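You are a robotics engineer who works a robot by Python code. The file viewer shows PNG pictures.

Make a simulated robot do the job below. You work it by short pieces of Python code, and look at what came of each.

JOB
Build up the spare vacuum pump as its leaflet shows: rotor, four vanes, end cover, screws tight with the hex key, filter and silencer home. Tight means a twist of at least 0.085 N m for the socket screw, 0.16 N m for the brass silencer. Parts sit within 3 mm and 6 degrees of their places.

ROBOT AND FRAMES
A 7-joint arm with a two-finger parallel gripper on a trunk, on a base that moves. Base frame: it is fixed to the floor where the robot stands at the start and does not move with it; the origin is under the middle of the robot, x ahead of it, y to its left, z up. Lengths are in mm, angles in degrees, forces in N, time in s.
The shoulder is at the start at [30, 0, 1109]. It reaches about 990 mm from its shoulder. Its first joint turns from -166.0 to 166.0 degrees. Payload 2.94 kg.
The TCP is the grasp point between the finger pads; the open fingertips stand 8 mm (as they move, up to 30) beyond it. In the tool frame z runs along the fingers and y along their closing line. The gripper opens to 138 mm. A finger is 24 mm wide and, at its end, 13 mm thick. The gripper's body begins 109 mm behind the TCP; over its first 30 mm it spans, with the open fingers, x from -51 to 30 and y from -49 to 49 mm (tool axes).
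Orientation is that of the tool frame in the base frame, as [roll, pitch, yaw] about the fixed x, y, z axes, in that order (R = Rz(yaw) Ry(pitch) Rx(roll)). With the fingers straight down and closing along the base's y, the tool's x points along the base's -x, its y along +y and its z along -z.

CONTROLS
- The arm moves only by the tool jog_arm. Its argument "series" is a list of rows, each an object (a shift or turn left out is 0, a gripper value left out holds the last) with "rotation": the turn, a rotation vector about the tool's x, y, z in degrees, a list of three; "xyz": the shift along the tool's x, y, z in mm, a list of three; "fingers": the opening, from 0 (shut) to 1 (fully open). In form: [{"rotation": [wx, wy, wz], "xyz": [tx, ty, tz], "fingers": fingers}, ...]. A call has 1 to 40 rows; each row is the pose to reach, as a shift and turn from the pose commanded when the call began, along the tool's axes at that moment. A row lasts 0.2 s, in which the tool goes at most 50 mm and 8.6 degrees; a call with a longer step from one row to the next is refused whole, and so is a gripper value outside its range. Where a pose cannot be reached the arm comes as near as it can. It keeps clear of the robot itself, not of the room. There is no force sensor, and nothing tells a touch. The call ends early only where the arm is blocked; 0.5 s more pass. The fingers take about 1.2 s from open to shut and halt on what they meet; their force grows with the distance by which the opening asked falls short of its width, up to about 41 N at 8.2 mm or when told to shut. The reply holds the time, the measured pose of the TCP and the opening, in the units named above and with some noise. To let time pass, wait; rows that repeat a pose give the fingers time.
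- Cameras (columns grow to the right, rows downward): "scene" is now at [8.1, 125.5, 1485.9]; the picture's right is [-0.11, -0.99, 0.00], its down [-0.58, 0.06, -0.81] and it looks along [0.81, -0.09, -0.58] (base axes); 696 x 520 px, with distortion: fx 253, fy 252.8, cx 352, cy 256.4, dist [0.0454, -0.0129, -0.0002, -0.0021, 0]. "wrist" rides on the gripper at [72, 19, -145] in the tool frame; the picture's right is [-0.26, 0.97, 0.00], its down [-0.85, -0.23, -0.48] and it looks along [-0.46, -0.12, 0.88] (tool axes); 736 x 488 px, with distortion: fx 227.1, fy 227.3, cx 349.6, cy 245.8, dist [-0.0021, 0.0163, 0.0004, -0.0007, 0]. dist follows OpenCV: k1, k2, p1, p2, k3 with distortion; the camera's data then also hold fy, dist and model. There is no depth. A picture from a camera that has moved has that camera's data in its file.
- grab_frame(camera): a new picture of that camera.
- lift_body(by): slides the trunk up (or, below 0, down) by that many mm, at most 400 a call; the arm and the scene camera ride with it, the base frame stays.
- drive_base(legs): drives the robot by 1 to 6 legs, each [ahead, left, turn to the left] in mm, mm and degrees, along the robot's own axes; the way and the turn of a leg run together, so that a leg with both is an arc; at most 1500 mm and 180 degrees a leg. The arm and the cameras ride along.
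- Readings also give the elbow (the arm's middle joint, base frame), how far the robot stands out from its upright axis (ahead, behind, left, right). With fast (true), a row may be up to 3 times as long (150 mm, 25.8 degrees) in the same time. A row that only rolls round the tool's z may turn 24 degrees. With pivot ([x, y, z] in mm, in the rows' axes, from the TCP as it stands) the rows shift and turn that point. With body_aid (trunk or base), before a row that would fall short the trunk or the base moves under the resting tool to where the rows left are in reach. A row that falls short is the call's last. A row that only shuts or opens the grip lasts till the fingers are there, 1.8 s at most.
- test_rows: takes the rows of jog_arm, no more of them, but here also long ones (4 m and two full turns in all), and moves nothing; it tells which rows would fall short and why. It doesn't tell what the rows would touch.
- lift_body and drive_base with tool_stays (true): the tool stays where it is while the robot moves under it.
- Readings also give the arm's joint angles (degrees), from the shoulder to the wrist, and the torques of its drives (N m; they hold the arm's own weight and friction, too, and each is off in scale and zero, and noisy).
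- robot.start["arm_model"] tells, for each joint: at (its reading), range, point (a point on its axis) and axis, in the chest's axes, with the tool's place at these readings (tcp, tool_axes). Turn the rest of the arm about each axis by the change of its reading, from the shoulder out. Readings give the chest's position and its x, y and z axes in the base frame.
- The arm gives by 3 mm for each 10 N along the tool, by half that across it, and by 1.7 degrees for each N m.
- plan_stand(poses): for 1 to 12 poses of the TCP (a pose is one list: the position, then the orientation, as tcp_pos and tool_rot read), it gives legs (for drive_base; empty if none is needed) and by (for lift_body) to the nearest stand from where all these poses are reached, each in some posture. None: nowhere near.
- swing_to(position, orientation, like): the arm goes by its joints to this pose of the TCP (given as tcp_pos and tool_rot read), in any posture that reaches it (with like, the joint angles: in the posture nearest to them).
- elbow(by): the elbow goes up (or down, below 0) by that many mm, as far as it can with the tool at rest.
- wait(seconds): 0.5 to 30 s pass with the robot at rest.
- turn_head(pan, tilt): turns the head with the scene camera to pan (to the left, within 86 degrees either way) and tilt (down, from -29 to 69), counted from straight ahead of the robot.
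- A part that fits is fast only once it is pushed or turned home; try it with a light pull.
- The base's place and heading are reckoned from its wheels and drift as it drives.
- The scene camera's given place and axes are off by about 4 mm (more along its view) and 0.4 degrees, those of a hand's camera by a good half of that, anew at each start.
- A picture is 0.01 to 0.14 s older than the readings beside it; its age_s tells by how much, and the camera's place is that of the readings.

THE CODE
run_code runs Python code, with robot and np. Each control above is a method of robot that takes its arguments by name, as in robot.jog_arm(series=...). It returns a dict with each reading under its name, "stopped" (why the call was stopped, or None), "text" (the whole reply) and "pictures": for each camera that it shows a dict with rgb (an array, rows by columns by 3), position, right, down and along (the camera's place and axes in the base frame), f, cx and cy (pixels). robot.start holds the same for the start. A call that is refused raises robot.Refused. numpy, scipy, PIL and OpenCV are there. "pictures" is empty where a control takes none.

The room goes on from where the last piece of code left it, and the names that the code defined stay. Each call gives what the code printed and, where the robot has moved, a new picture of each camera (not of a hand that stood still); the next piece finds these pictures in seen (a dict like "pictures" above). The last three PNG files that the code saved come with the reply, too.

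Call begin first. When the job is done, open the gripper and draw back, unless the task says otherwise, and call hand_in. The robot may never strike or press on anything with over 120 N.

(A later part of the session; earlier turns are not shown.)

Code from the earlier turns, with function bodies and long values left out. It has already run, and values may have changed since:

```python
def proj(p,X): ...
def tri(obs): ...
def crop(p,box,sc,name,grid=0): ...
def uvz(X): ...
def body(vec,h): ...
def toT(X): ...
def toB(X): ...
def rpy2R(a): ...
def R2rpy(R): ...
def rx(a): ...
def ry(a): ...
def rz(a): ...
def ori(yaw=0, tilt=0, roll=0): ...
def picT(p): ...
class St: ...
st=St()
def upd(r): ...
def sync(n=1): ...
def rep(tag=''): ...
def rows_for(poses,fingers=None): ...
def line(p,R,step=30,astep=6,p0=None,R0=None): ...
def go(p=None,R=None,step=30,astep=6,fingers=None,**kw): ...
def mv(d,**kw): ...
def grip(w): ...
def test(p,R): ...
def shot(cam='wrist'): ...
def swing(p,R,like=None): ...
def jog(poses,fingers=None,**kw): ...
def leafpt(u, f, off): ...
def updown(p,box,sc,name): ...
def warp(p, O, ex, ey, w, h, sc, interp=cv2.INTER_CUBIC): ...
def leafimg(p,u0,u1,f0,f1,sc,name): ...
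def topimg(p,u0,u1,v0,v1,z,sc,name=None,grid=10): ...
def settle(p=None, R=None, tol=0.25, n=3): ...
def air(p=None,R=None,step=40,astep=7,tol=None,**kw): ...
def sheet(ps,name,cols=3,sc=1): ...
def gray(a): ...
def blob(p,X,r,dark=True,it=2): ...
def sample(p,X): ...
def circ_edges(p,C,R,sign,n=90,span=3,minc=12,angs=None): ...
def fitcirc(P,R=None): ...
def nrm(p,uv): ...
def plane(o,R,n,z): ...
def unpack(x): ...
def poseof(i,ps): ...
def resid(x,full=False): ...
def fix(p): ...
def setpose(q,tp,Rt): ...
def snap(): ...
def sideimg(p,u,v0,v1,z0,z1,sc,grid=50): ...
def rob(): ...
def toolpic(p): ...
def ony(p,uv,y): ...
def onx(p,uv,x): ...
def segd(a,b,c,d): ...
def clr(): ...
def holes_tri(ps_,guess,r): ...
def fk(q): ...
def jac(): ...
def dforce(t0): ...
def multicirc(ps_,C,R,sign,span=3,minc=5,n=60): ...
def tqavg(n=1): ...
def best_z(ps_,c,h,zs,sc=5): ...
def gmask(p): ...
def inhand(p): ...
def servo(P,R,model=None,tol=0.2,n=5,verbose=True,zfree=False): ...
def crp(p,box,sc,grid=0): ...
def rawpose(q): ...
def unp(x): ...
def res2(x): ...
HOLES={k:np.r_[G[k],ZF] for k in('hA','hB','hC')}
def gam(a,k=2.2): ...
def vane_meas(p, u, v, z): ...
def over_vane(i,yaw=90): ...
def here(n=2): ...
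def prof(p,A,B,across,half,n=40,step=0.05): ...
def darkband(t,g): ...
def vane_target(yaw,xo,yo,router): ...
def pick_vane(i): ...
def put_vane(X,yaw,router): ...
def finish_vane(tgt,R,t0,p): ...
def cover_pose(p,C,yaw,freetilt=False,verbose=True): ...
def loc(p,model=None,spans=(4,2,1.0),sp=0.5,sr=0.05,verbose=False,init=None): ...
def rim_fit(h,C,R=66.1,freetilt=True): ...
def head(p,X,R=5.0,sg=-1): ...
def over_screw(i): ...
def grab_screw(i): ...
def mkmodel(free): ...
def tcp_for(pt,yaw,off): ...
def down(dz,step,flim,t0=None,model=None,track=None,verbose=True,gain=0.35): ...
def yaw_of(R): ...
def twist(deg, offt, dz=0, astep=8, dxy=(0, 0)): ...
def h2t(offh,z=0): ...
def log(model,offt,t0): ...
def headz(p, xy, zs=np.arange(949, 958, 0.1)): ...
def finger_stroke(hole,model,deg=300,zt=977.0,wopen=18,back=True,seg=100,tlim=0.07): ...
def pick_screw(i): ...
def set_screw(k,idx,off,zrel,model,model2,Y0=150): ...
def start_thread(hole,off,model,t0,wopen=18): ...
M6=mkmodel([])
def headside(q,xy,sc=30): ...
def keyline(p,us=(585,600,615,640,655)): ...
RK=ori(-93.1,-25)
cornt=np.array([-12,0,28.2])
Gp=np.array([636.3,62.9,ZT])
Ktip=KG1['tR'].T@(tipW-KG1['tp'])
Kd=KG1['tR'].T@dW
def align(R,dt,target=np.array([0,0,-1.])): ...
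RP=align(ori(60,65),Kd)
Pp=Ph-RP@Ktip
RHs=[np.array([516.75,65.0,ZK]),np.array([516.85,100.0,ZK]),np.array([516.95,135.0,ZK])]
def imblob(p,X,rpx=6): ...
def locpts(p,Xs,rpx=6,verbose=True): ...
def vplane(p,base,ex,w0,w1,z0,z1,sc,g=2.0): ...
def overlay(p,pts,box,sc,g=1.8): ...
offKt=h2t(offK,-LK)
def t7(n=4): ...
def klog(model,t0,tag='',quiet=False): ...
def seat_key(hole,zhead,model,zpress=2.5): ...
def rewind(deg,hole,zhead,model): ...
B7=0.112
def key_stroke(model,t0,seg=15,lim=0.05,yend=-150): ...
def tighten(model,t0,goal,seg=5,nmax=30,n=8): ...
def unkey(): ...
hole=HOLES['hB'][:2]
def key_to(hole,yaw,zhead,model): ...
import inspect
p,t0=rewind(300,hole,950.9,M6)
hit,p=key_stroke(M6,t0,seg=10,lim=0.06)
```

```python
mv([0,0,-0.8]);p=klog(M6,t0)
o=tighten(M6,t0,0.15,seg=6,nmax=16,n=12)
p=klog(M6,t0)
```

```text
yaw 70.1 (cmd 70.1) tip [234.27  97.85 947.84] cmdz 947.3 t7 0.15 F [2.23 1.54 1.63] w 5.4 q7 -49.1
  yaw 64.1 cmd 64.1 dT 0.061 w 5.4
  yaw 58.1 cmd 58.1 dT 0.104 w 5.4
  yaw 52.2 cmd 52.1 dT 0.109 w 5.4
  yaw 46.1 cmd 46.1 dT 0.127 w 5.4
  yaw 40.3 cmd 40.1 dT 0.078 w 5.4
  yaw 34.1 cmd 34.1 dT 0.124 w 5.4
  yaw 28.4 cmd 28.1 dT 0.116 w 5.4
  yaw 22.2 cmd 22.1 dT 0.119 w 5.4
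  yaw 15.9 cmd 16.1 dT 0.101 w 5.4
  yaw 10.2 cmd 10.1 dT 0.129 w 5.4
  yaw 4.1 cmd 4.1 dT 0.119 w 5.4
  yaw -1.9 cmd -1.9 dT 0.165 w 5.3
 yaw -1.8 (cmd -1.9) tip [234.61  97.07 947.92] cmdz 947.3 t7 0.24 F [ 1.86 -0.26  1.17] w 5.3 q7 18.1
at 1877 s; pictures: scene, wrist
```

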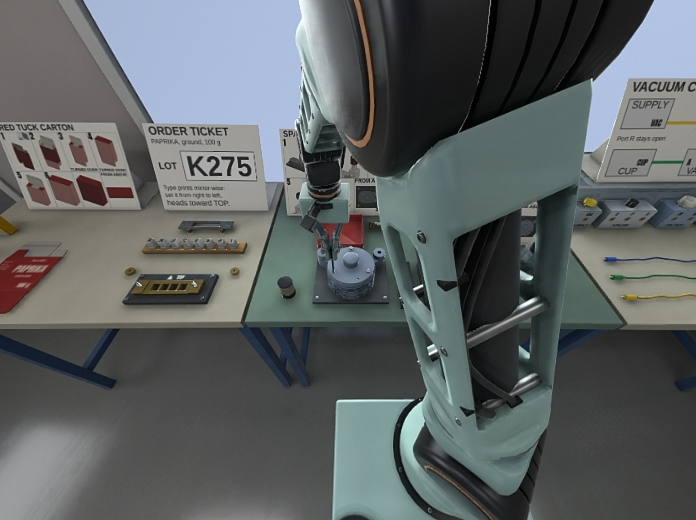

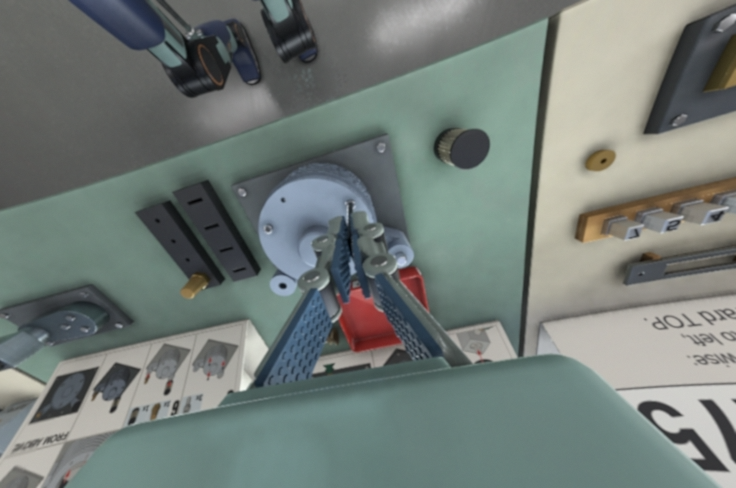

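```python
print(t7(30)-B7, st.w)
p=snap()
a=crp(p,(290,180,410,380),5)
print(type(a))
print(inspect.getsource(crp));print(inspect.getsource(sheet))
```

```text
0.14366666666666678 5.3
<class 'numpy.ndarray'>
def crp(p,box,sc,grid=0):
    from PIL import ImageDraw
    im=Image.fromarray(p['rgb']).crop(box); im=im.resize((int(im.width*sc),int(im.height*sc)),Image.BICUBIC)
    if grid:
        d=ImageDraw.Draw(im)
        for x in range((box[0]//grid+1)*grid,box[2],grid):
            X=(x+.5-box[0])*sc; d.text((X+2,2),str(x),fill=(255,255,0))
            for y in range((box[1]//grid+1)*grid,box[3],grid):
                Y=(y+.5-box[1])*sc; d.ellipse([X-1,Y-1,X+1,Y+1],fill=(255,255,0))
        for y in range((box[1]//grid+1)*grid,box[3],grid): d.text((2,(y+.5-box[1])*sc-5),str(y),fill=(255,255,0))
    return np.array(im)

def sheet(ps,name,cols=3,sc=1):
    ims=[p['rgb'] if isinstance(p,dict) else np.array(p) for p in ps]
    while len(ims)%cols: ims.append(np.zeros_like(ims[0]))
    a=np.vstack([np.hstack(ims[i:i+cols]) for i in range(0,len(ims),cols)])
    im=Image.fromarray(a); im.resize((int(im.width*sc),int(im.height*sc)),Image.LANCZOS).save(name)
at 1893 s; pictures: scene, wrist
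```

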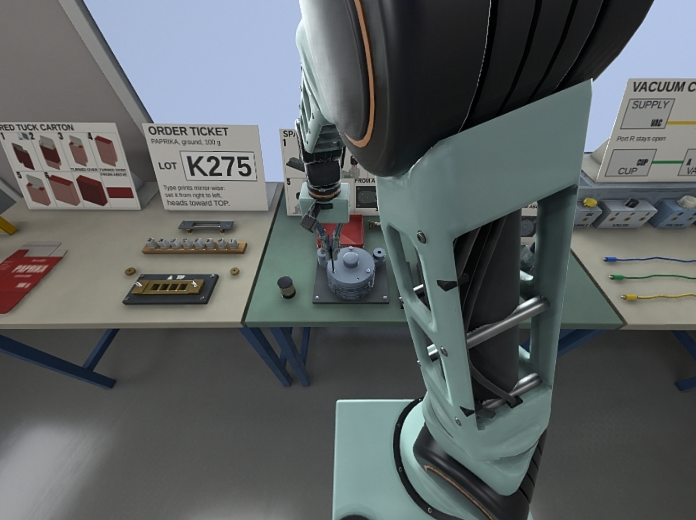

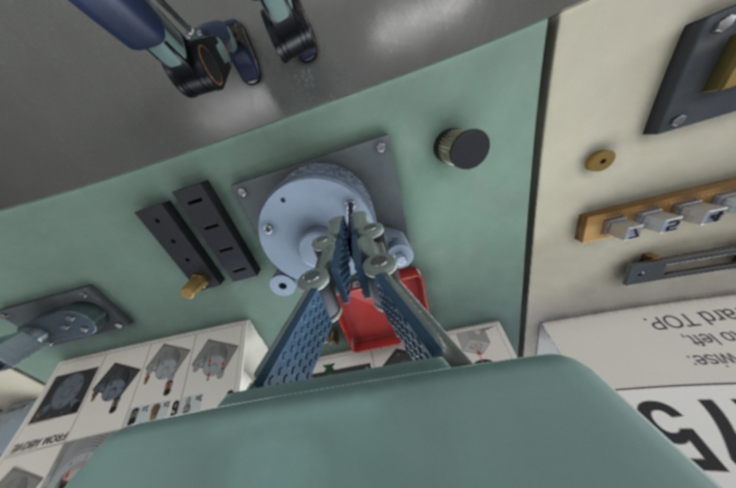

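```python
o=tighten(M6,t0,0.16,seg=6,nmax=3,n=12)
p=klog(M6,t0)
```

```text
yaw -7.6 cmd -7.9 dT 0.231 w 5.3
 yaw -7.6 (cmd -7.9) tip [235.29  96.92 947.81] cmdz 947.3 t7 0.40 F [ 0.34 -0.83  2.98] w 5.3 q7 23.8
at 1910 s; pictures: scene, wrist
```

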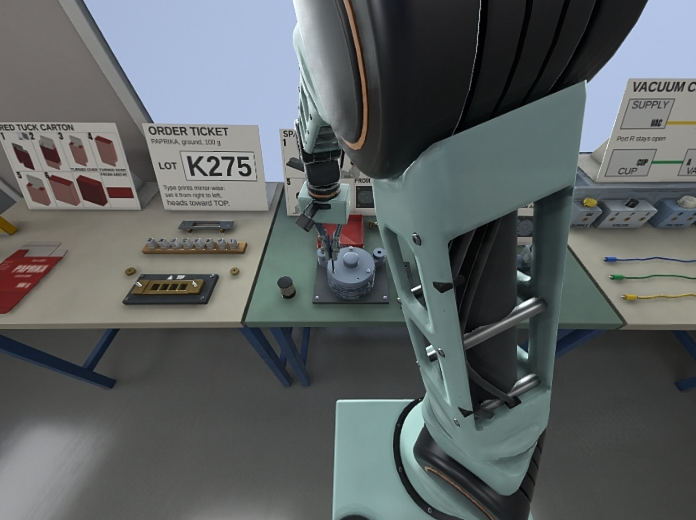

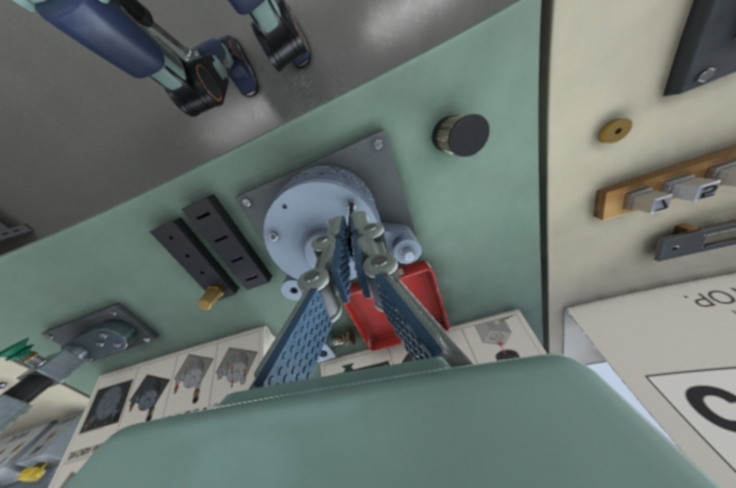

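```python
twist(3,offKt);print(t7(8)-B7, st.w)
twist(2,offKt);print(t7(8)-B7, st.w)
mv([0,0,4],step=2);p=klog(M6,t0)
mv([0,0,8],step=3);p=klog(M6,t0)
mv([0,0,25],step=10)
p=klog(M6,t0)
sheet([crp(p,(300,170,400,320),6)],'a.png',1)
```

```text
0.12175000000000001 5.3
0.029249999999999984 5.3
 yaw -2.9 (cmd -2.9) tip [234.5   97.14 947.77] cmdz 951.3 t7 0.14 F [-0.49 -0.83 -5.42] w 5.3 q7 19.2
 yaw -2.9 (cmd -2.9) tip [233.96  97.39 958.58] cmdz 959.3 t7 0.10 F [-0.88 -0.6   1.77] w 5.3 q7 19.8
 yaw -2.9 (cmd -2.9) tip [234.44  97.28 983.42] cmdz 984.3 t7 0.10 F [-0.52 -1.61  2.06] w 5.3 q7 21.1
at 1922 s; pictures: scene, wrist, a.png
```

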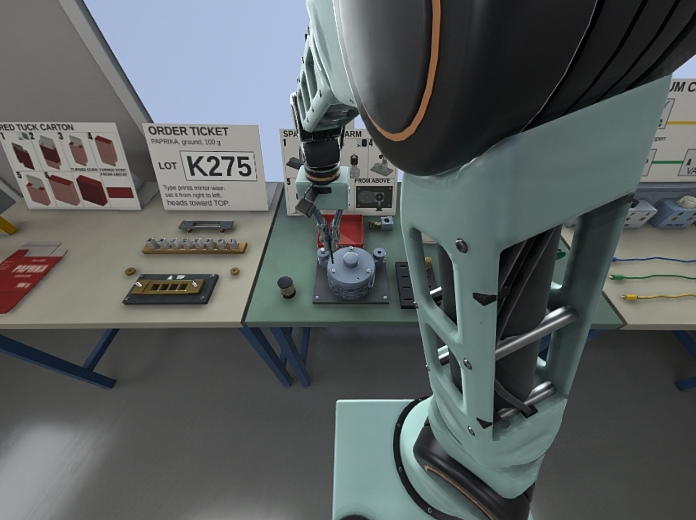

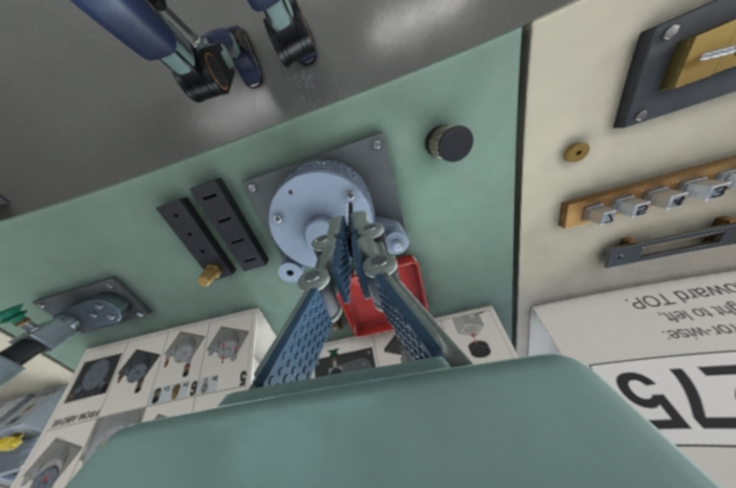

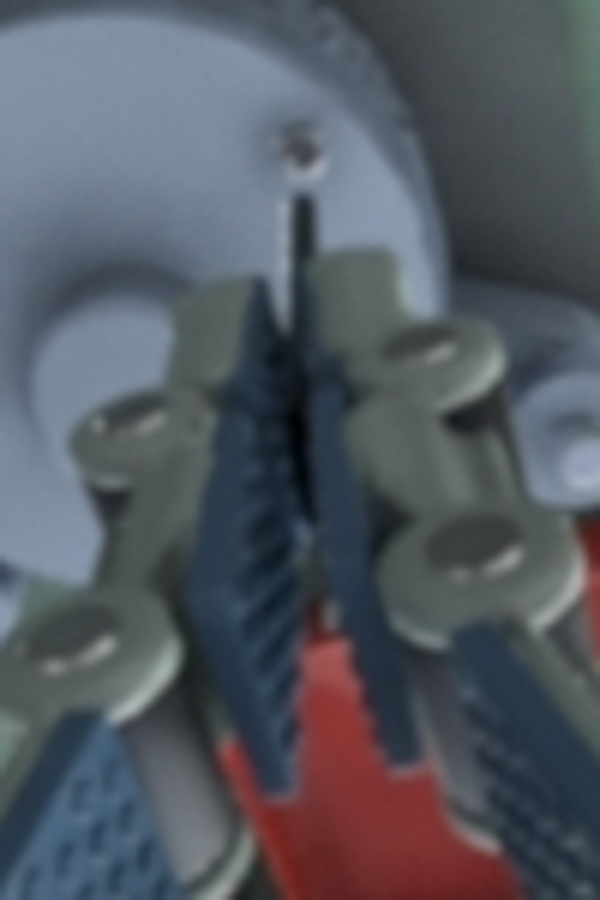

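```python
print(proj(p,p['tip']))
twist(150-yaw_of(st.R),offKt)
p=klog(M6,t0)
sheet([crp(p,(325,180,375,230),14,grid=5)],'a.png',1)
print(proj(p,p['tip']), st.w)
```

```text
[349.68 203.39]
 yaw 149.8 (cmd 150.0) tip [234.49  97.22 983.37] cmdz 984.3 t7 0.15 F [ 0.27 -0.58  0.59] w 5.3 q7 -125.6
[349.68 203.39] 5.3
at 1927 s; pictures: scene, wrist, a.png
```

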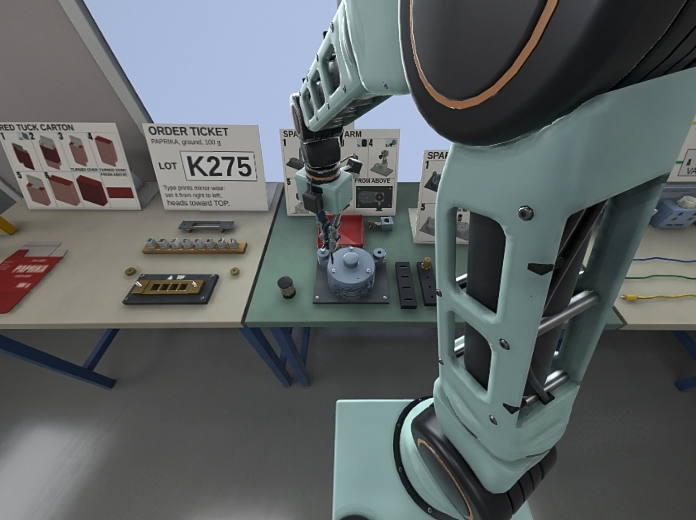

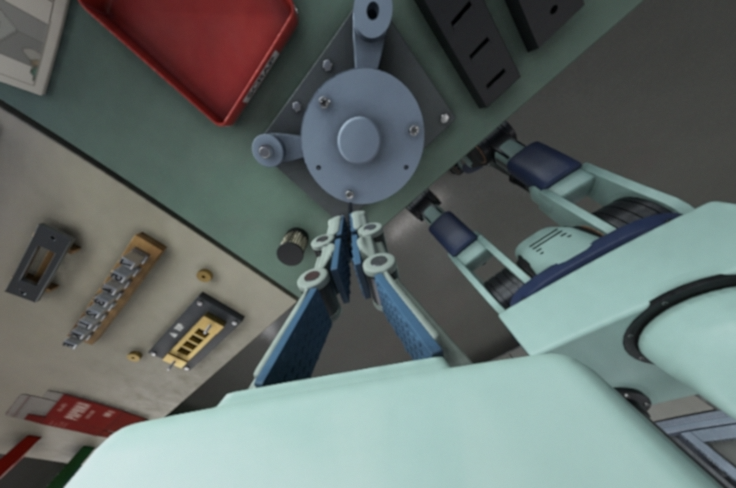

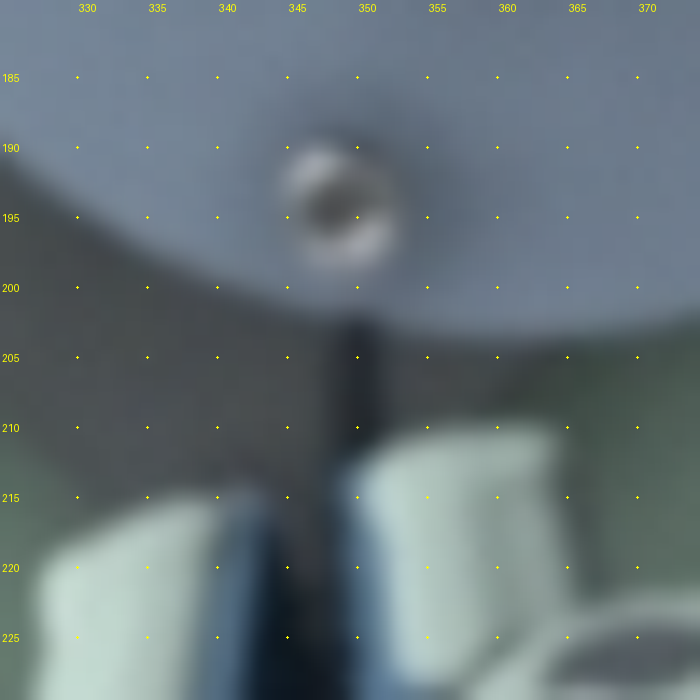

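```python
hole=HOLES['hA'][:2]
p,t0=key_to(hole,150,953.7,M6)
```

```text
seated? yaw 150.4 (cmd 150.1) tip [282.49 180.8  950.2 ] cmdz 947.8 t7 0.18 F [ 0.25 -0.5   6.53] w 5.0 q7 -137.9
at 1942 s; pictures: scene, wrist
```

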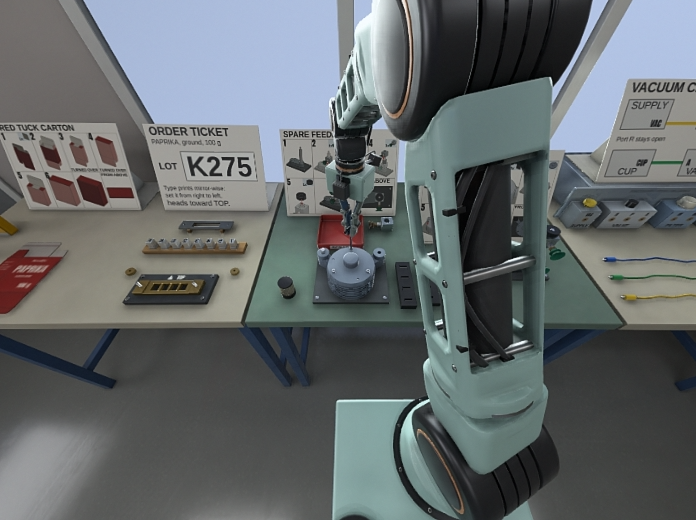

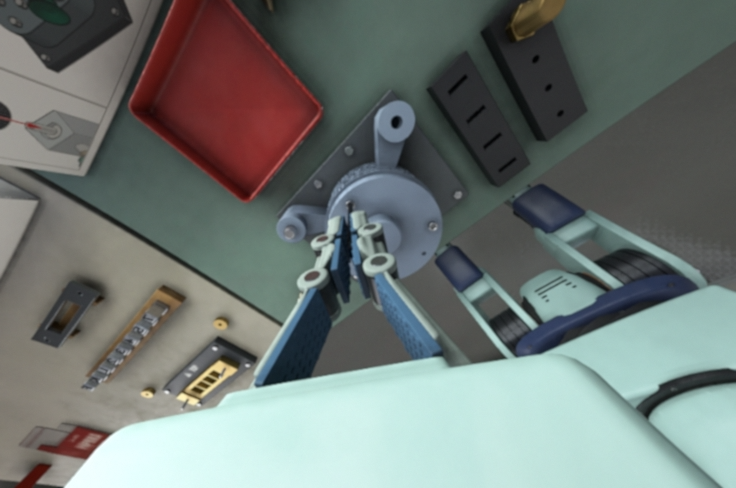

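```python
for k in range(2):
    hit,p=key_stroke(M6,t0,seg=30)
    if hit: break
    p,t0=rewind(300,hole,p['tip'][2]+3,M6)
print(hit)
```

```text
[ 0.01  0.03  0.01  0.03 -0.01 -0.01  0.01 -0.    0.02  0.02]
end yaw -149.8 (cmd -149.9) tip [281.81 180.83 949.43] cmdz 947.0 t7 0.09 F [-5.47  0.6   4.27] w 5.0 q7 129.9
seated? yaw 150.0 (cmd 150.1) tip [282.32 180.62 949.69] cmdz 947.3 t7 0.14 F [1.47 2.22 5.85] w 5.0 q7 -137.1
[-0.01  0.01 -0.01  0.   -0.02  0.04  0.03 -0.02  0.04 -0.04]
end yaw -150.1 (cmd -149.9) tip [281.75 180.58 948.47] cmdz 946.4 t7 0.12 F [-2.46  3.1   1.45] w 5.0 q7 129.3
seated? yaw 149.9 (cmd 150.1) tip [282.34 180.56 948.55] cmdz 946.7 t7 0.11 F [1.01 1.56 5.66] w 5.0 q7 -137.5
False
at 2017 s; pictures: scene, wrist
```

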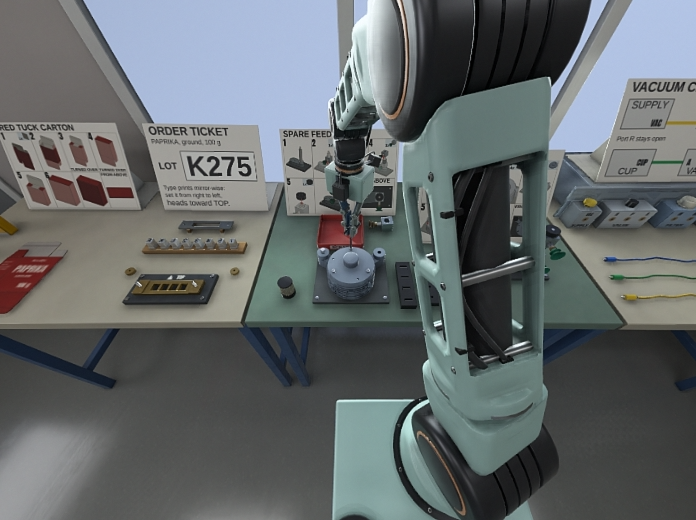

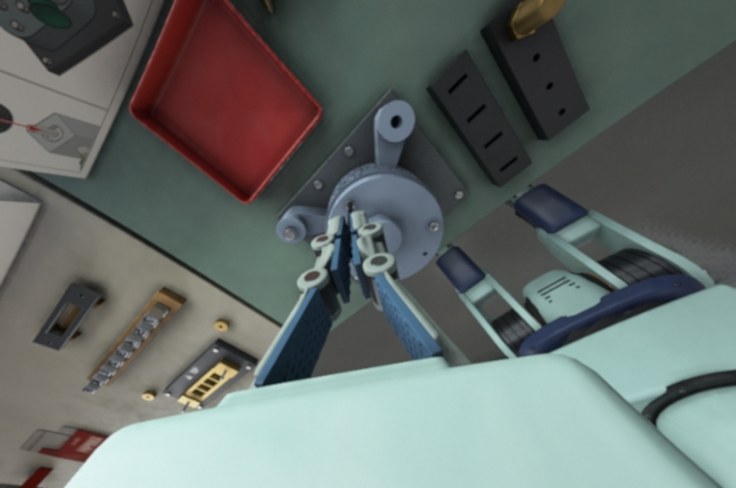

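```python
hit,p=key_stroke(M6,t0,seg=12,lim=0.06)
print(hit)
```

```text
[ 0.04 -0.    0.01 -0.03  0.03  0.   -0.   -0.    0.01 -0.02  0.01  0.02
  0.03 -0.01  0.02 -0.    0.04  0.04  0.01 -0.02  0.01  0.02 -0.    0.02
  0.03]
end yaw -150.0 (cmd -149.9) tip [281.75 180.27 947.88] cmdz 945.9 t7 0.11 F [-2.64  2.86 -1.9 ] w 5.0 q7 129.4
False
at 2067 s; pictures: scene, wrist
```

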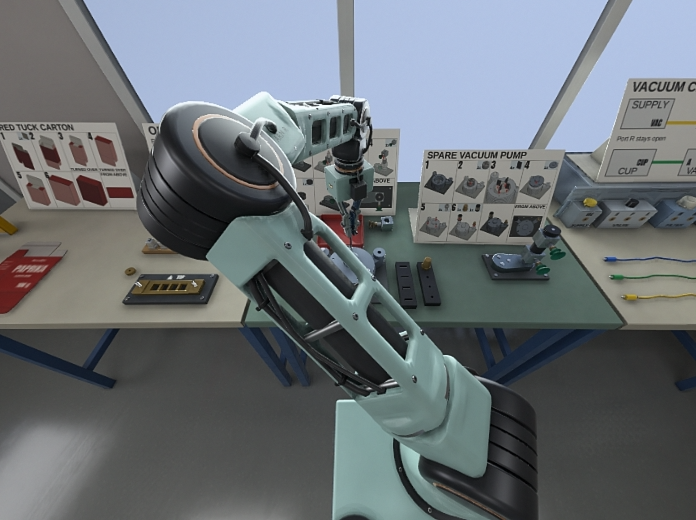

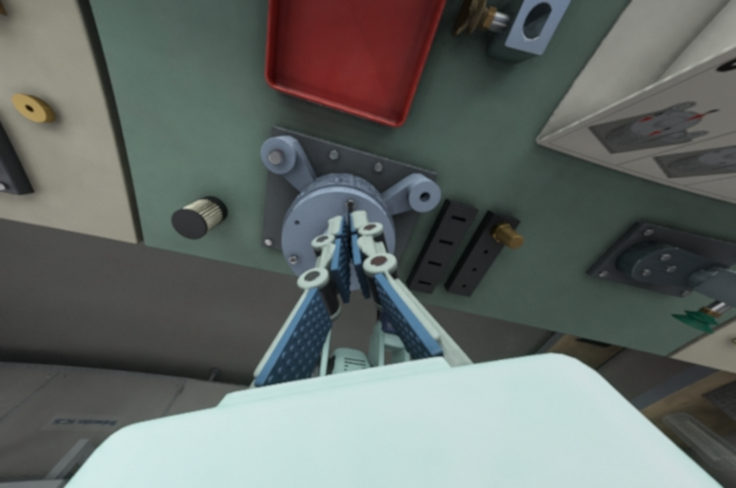

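```python
p,t0=rewind(300,hole,950.9,M6)
if p['F'][2]<2.5: mv([0,0,-0.7]);p=klog(M6,t0)
hit,p=key_stroke(M6,t0,seg=10,lim=0.06)
print(hit)
```

```text
seated? yaw 150.2 (cmd 150.1) tip [282.21 180.5  950.45] cmdz 948.7 t7 0.13 F [ 0.27 -0.87  3.5 ] w 5.0 q7 -138.2
[ 0.02 -0.02  0.01  0.03 -0.04  0.02  0.04  0.09]
end yaw 70.2 (cmd 70.1) tip [282.34 180.07 949.89] cmdz 948.5 t7 0.19 F [0.12 2.23 0.59] w 5.3 q7 -65.4
True
at 2100 s; pictures: scene, wrist
```

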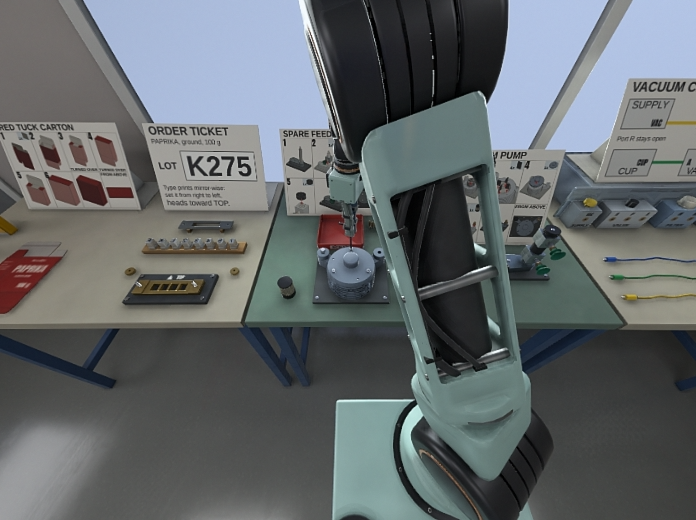

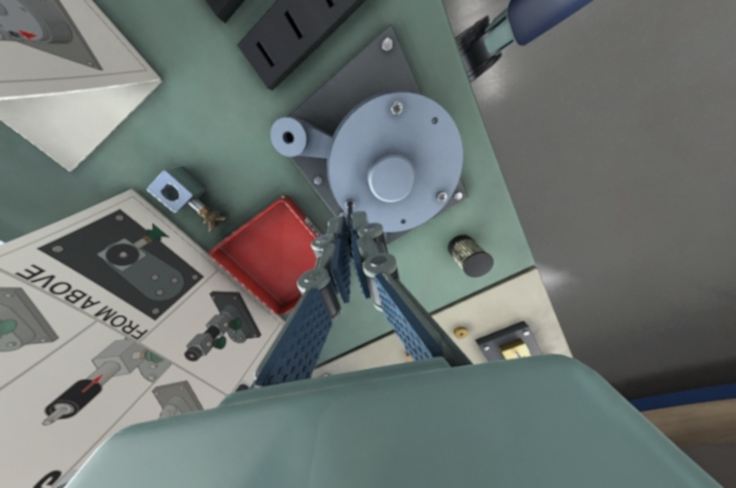

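```python
twist(6,offKt);p=klog(M6,t0)
for i in range(4):
    mv([0,0,-0.9]);p=klog(M6,t0)
    if p['tip'][2]<948.2: break
```

```text
yaw 76.2 (cmd 76.1) tip [282.22 179.98 949.7 ] cmdz 948.5 t7 0.11 F [-0.39  2.31  0.73] w 5.3 q7 -70.5
 yaw 76.2 (cmd 76.1) tip [282.23 179.95 949.72] cmdz 947.6 t7 0.09 F [-0.13  2.36  0.57] w 5.3 q7 -70.5
 yaw 76.2 (cmd 76.1) tip [282.27 179.89 949.11] cmdz 946.7 t7 0.11 F [-0.28  2.25  1.54] w 5.3 q7 -70.5
 yaw 76.2 (cmd 76.1) tip [282.26 179.9  948.21] cmdz 945.8 t7 0.06 F [-0.41  1.86  1.65] w 5.3 q7 -70.7
 yaw 76.1 (cmd 76.1) tip [282.23 179.86 948.18] cmdz 944.9 t7 0.15 F [1.97 2.17 4.05] w 5.3 q7 -70.5
at 2104 s; pictures: scene, wrist
```

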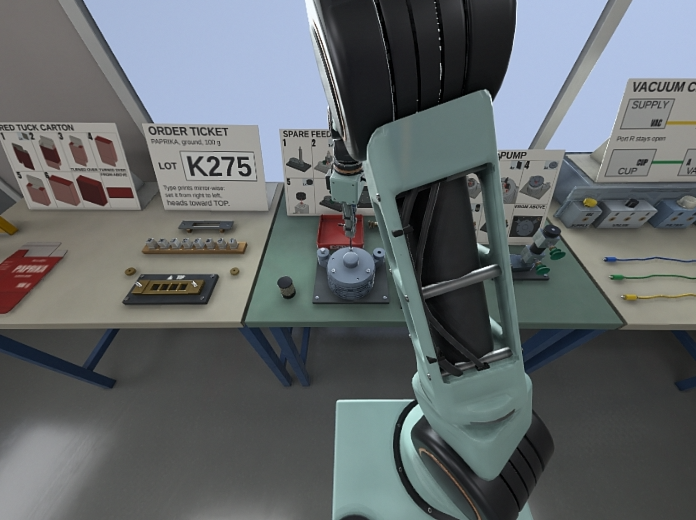

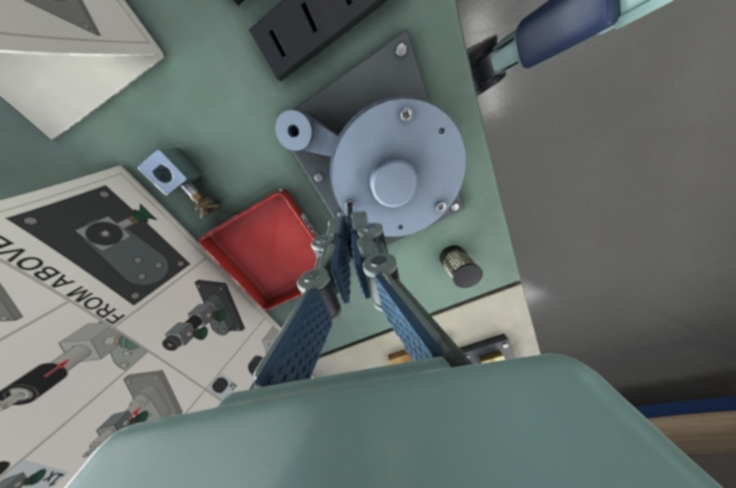

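```python
o=tighten(M6,t0,0.16,seg=5,nmax=22,n=12)
p=klog(M6,t0)
```

```text
yaw 71.3 cmd 71.1 dT 0.055 w 5.3
  yaw 66.3 cmd 66.1 dT 0.088 w 5.3
  yaw 61.4 cmd 61.1 dT 0.075 w 5.3
  yaw 56.3 cmd 56.1 dT 0.099 w 5.3
  yaw 51.2 cmd 51.1 dT 0.136 w 5.3
  yaw 46.2 cmd 46.1 dT 0.111 w 5.3
  yaw 41.4 cmd 41.1 dT 0.105 w 5.3
  yaw 36.5 cmd 36.1 dT 0.131 w 5.3
  yaw 31.2 cmd 31.1 dT 0.158 w 5.3
  yaw 26.4 cmd 26.1 dT 0.134 w 5.3
  yaw 21.2 cmd 21.1 dT 0.144 w 5.3
  yaw 16.4 cmd 16.1 dT 0.173 w 5.3
 yaw 16.5 (cmd 16.1) tip [282.87 179.37 948.14] cmdz 944.9 t7 0.20 F [0.26 0.6  4.84] w 5.3 q7 -16.7
at 2237 s; pictures: scene, wrist
```

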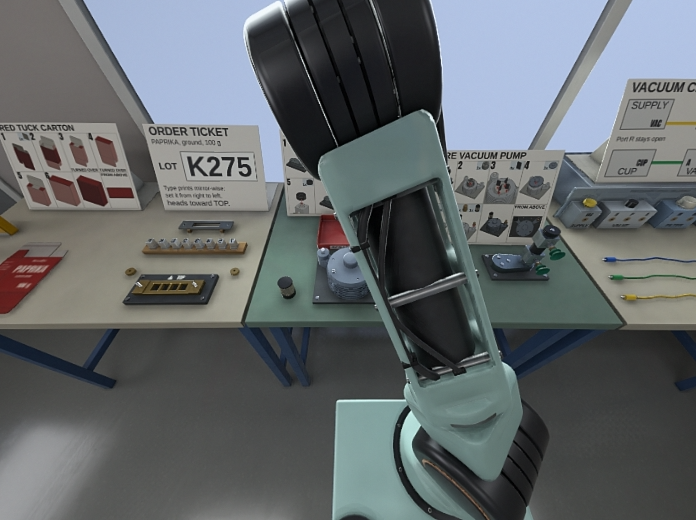

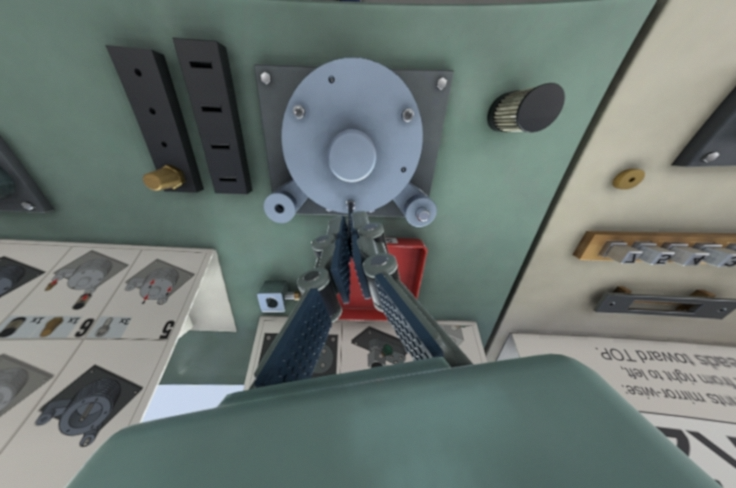

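```python
o=tighten(M6,t0,0.185,seg=3,nmax=3,n=12)
p=klog(M6,t0)
for k in range(3):
    twist(2,offKt);d=t7(8)-B7;print(d, st.w)
    if d<0.06: break
mv([0,0,6],step=2);p=klog(M6,t0)
mv([0,0,8],step=3);p=klog(M6,t0)
mv([0,0,27],step=10)
p=klog(M6,t0)
```

```text
yaw 13.5 cmd 13.1 dT 0.205 w 5.3
 yaw 13.6 (cmd 13.1) tip [282.78 179.29 948.15] cmdz 944.9 t7 0.34 F [0.47 0.21 5.39] w 5.3 q7 -14.2
0.10049999999999996 5.3
0.03549999999999999 5.3
 yaw 17.1 (cmd 17.1) tip [282.39 179.17 950.32] cmdz 950.9 t7 0.14 F [ 0.94  0.27 -3.94] w 5.3 q7 -17.6
 yaw 17.1 (cmd 17.1) tip [281.32 178.67 959.93] cmdz 958.9 t7 0.09 F [-1.32 -0.82  1.14] w 5.3 q7 -17.4
 yaw 17.1 (cmd 17.1) tip [281.42 178.75 987.03] cmdz 985.9 t7 0.09 F [-1.04 -1.75  1.73] w 5.3 q7 -16.1
at 2266 s; pictures: scene, wrist
```

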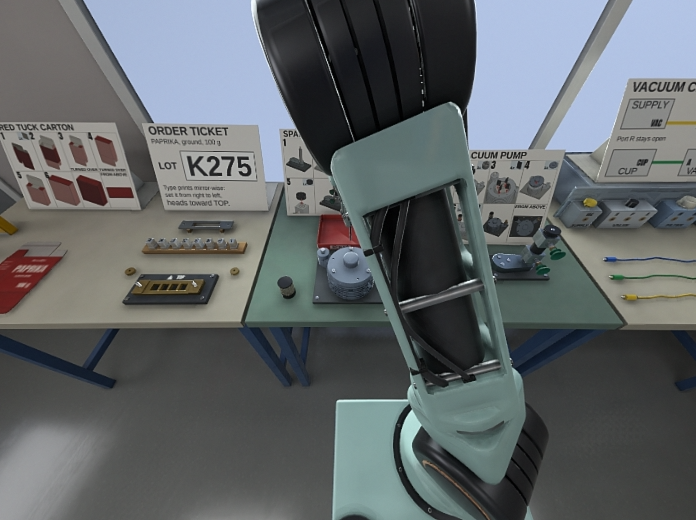

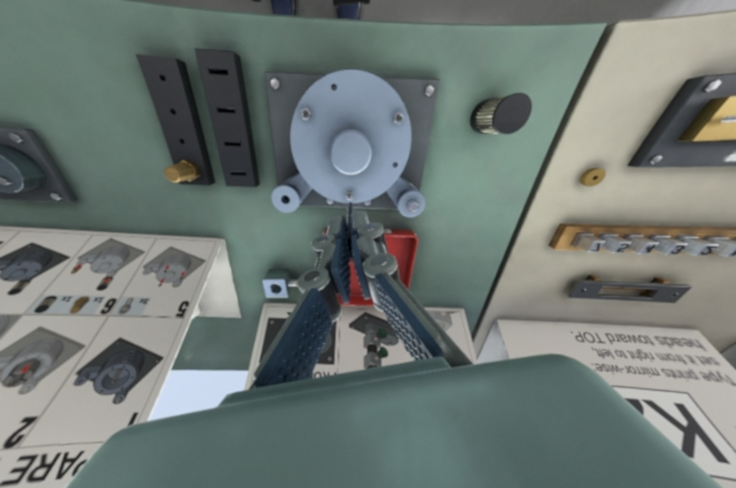

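```python
twist(120-yaw_of(st.R),offKt)
hole=HOLES['hC'][:2]
p,t0=key_to(hole,120,950.8,M6)
for i in range(14):
    if p['tip'][2]<949.3: break
    twist(-5,offKt);d=t7(4)-B7;p=klog(M6,t0,'dT %.2f'%d)
    if d>0.07: break
```

```text
seated? yaw 120.2 (cmd 120.2) tip [330.07  98.05 950.22] cmdz 950.0 t7 0.11 F [2.31 0.94 4.64] w 4.8 q7 -111.8
dT 0.00 yaw 115.1 (cmd 115.2) tip [330.18  97.98 949.95] cmdz 950.0 t7 0.12 F [1.24 1.36 6.54] w 4.8 q7 -106.5
dT 0.01 yaw 110.1 (cmd 110.2) tip [330.13  97.98 950.03] cmdz 950.0 t7 0.09 F [0.89 0.18 4.63] w 4.8 q7 -101.9
dT 0.01 yaw 105.0 (cmd 105.2) tip [330.24  97.85 950.31] cmdz 950.0 t7 0.10 F [0.9  0.18 6.57] w 4.8 q7 -98.0
dT -0.02 yaw 100.3 (cmd 100.2) tip [330.18  97.76 950.26] cmdz 950.0 t7 0.11 F [ 1.69 -0.1   7.83] w 4.8 q7 -93.2
dT -0.00 yaw 95.1 (cmd 95.2) tip [330.18  97.83 949.94] cmdz 950.0 t7 0.14 F [ 0.41 -0.63  7.06] w 4.8 q7 -88.6
dT 0.00 yaw 89.9 (cmd 90.2) tip [330.21  97.55 950.38] cmdz 950.0 t7 0.12 F [ 0.32 -0.3   7.44] w 4.8 q7 -83.6
dT 0.00 yaw 85.1 (cmd 85.2) tip [330.19  97.57 950.29] cmdz 950.0 t7 0.11 F [ 0.64 -0.75  7.46] w 4.8 q7 -79.1
dT -0.01 yaw 80.1 (cmd 80.2) tip [330.29  97.49 950.17] cmdz 950.0 t7 0.14 F [-0.06 -1.03  5.13] w 4.8 q7 -74.1
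dT 0.01 yaw 75.3 (cmd 75.2) tip [330.31  97.48 948.26] cmdz 950.0 t7 0.09 F [ 0.17 -0.17  0.68] w 4.8 q7 -69.5
at 2304 s; pictures: scene, wrist
```

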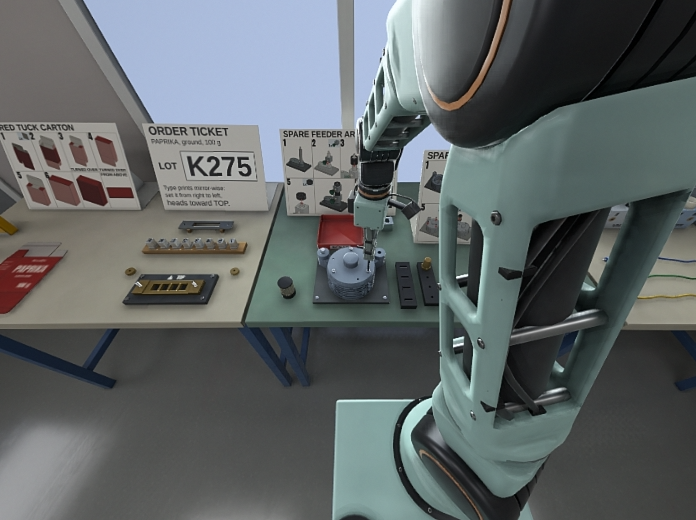

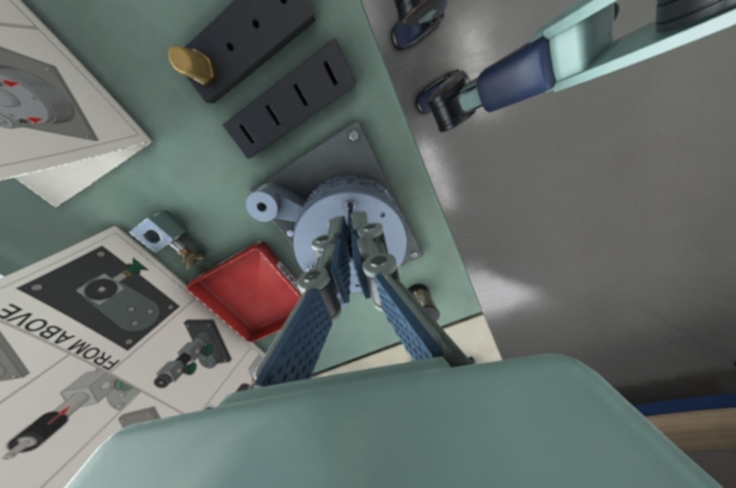

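```python
mv([-0.3,0,-1.3]);p=klog(M6,t0)
o=tighten(M6,t0,0.185,seg=3.5,nmax=16,n=10)
p=klog(M6,t0)
```

```text
yaw 75.2 (cmd 75.2) tip [330.22  97.43 947.91] cmdz 948.7 t7 0.14 F [ 1.66 -0.28  3.38] w 4.8 q7 -69.1
  yaw 71.6 cmd 71.7 dT 0.020 w 4.8
  yaw 68.2 cmd 68.2 dT 0.005 w 4.8
  yaw 64.5 cmd 64.7 dT 0.108 w 5.4
  yaw 61.1 cmd 61.2 dT 0.130 w 5.4
  yaw 58.0 cmd 57.7 dT 0.195 w 5.4
 yaw 58.0 (cmd 57.7) tip [329.8   97.94 947.64] cmdz 948.7 t7 0.36 F [2.21 0.98 3.92] w 5.4 q7 -52.4
at 2352 s; pictures: scene, wrist
```

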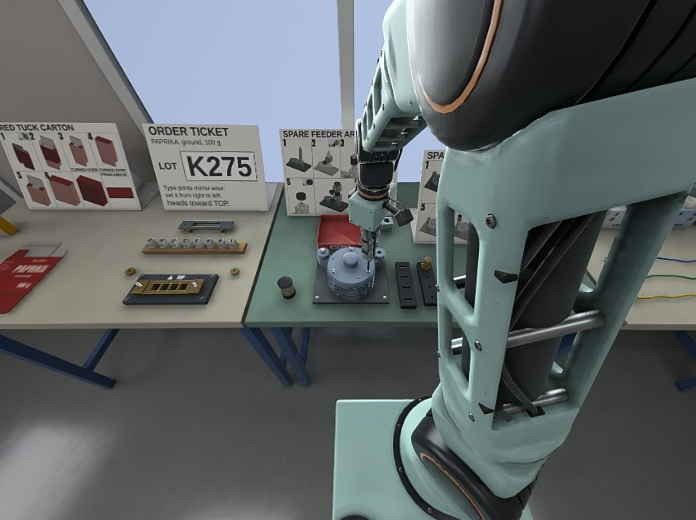

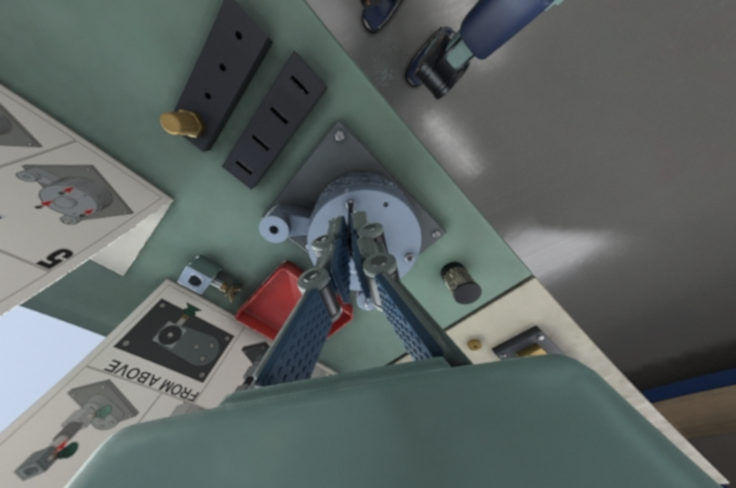

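```python
for k in range(3):
    twist(2,offKt);d=t7(8)-B7;print(d, st.w)
    if d<0.06: break
mv([0,0,6],step=2);p=klog(M6,t0)
mv([0,0,8],step=3);p=klog(M6,t0)
mv([0,0,30],step=10)
p=klog(M6,t0)
print(RHs, RP, Pp, Ktip, Kd, cornt, Gp, RK)
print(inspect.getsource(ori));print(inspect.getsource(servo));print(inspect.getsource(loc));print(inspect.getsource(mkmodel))
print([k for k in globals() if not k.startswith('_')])
```

```text
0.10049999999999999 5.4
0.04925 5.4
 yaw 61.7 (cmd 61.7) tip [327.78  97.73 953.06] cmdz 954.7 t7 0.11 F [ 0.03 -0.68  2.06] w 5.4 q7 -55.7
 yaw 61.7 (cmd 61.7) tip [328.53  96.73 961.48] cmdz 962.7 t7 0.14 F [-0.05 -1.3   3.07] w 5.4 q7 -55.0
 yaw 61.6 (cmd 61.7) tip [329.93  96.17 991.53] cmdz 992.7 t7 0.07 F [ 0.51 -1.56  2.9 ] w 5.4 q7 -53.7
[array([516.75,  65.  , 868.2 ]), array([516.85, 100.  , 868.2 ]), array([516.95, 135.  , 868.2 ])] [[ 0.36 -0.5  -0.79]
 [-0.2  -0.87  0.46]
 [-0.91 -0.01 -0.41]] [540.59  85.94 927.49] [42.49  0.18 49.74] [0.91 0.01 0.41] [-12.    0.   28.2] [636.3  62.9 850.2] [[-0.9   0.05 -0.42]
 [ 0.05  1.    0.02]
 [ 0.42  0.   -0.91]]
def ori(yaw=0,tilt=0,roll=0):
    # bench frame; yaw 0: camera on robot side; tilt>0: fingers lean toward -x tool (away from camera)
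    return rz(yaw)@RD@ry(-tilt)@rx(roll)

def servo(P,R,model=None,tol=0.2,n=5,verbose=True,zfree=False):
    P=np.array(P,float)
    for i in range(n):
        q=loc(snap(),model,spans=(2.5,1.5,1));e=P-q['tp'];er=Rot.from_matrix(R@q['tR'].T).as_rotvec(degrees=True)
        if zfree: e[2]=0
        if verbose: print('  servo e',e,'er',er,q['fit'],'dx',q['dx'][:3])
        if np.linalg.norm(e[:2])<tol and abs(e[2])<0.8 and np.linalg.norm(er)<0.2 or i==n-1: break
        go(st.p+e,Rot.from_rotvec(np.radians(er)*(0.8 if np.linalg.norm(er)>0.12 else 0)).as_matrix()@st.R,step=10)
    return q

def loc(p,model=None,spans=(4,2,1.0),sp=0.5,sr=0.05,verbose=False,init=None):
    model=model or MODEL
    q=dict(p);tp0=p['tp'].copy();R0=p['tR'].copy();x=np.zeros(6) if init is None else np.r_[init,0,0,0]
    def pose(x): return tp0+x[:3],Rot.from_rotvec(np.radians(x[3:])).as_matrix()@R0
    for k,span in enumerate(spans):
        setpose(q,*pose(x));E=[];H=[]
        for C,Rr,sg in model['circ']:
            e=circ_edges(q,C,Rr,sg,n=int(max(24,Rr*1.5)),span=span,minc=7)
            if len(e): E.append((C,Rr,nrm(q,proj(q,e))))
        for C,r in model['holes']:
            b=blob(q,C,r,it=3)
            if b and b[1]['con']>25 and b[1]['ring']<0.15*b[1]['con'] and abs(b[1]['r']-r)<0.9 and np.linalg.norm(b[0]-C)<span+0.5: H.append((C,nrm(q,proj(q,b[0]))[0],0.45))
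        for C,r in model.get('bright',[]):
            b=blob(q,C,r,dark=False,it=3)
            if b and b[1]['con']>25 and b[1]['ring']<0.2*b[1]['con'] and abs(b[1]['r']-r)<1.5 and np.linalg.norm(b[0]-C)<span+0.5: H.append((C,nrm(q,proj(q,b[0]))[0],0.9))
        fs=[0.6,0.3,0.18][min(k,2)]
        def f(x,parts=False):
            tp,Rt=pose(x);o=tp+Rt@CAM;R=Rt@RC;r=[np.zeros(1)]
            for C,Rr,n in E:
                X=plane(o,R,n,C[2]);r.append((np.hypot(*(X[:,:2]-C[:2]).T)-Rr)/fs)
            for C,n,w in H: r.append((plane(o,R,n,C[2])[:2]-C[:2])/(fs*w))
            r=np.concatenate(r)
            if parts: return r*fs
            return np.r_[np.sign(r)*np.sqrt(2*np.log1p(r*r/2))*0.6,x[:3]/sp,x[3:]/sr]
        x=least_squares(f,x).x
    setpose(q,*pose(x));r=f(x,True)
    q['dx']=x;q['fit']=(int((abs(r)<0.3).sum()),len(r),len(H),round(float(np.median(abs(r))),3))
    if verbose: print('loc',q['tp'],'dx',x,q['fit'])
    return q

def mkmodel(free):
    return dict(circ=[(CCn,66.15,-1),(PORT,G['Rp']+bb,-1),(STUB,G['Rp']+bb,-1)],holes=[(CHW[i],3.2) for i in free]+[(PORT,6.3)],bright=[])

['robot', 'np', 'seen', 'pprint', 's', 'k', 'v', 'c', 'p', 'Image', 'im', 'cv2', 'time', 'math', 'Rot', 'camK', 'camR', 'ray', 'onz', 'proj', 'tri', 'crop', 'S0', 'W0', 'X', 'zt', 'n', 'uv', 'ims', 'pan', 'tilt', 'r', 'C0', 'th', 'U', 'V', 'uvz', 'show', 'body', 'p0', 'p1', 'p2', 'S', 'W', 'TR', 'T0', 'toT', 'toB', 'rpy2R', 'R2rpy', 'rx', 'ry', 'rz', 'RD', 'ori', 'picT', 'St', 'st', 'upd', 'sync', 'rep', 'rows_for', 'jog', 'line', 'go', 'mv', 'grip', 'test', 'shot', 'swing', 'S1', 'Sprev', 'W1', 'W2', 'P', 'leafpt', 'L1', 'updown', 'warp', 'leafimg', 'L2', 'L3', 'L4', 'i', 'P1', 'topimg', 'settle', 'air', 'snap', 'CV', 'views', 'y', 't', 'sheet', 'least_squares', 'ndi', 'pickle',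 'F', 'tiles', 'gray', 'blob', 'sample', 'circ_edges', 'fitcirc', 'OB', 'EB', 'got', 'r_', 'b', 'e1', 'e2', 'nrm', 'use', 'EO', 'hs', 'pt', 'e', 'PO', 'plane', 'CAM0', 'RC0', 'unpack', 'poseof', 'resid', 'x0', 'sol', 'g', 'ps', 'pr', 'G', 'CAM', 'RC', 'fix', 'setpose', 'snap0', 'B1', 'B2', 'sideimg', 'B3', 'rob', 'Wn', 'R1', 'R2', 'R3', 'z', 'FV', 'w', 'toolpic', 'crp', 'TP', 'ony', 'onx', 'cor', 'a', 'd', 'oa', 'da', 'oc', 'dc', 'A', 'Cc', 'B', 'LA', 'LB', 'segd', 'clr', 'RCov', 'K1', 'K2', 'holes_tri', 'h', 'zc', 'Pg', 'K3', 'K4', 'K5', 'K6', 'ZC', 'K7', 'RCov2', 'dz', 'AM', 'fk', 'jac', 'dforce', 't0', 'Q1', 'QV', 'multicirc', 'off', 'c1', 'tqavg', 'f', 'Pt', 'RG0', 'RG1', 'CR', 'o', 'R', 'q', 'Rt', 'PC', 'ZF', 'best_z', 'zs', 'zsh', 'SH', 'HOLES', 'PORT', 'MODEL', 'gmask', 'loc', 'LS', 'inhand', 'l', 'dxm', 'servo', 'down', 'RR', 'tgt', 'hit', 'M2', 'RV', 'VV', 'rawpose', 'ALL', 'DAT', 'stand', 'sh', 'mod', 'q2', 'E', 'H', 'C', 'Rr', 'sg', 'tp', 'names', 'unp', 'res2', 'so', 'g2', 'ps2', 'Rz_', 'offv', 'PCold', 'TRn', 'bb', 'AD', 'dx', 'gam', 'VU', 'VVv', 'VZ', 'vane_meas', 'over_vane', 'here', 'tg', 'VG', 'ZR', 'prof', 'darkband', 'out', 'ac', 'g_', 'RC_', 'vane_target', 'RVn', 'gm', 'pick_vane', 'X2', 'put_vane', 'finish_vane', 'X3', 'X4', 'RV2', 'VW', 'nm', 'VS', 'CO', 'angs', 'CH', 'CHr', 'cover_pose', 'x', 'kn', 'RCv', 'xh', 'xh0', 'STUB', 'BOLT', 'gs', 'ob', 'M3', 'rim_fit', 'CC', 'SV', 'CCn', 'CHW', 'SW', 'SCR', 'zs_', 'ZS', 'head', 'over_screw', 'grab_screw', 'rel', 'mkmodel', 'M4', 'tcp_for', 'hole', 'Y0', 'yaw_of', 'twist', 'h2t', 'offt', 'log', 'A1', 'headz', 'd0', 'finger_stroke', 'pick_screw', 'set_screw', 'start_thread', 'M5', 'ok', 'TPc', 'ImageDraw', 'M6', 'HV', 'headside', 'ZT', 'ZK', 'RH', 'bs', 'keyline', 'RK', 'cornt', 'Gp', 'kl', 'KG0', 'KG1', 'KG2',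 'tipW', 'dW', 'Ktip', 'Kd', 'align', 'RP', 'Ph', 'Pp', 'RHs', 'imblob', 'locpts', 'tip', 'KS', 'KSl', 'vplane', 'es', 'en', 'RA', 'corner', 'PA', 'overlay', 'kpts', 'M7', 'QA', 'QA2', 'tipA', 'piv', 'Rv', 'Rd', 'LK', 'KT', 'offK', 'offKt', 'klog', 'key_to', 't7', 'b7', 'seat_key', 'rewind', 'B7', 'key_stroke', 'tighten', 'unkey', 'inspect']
at 2365 s; pictures: scene, wrist
```

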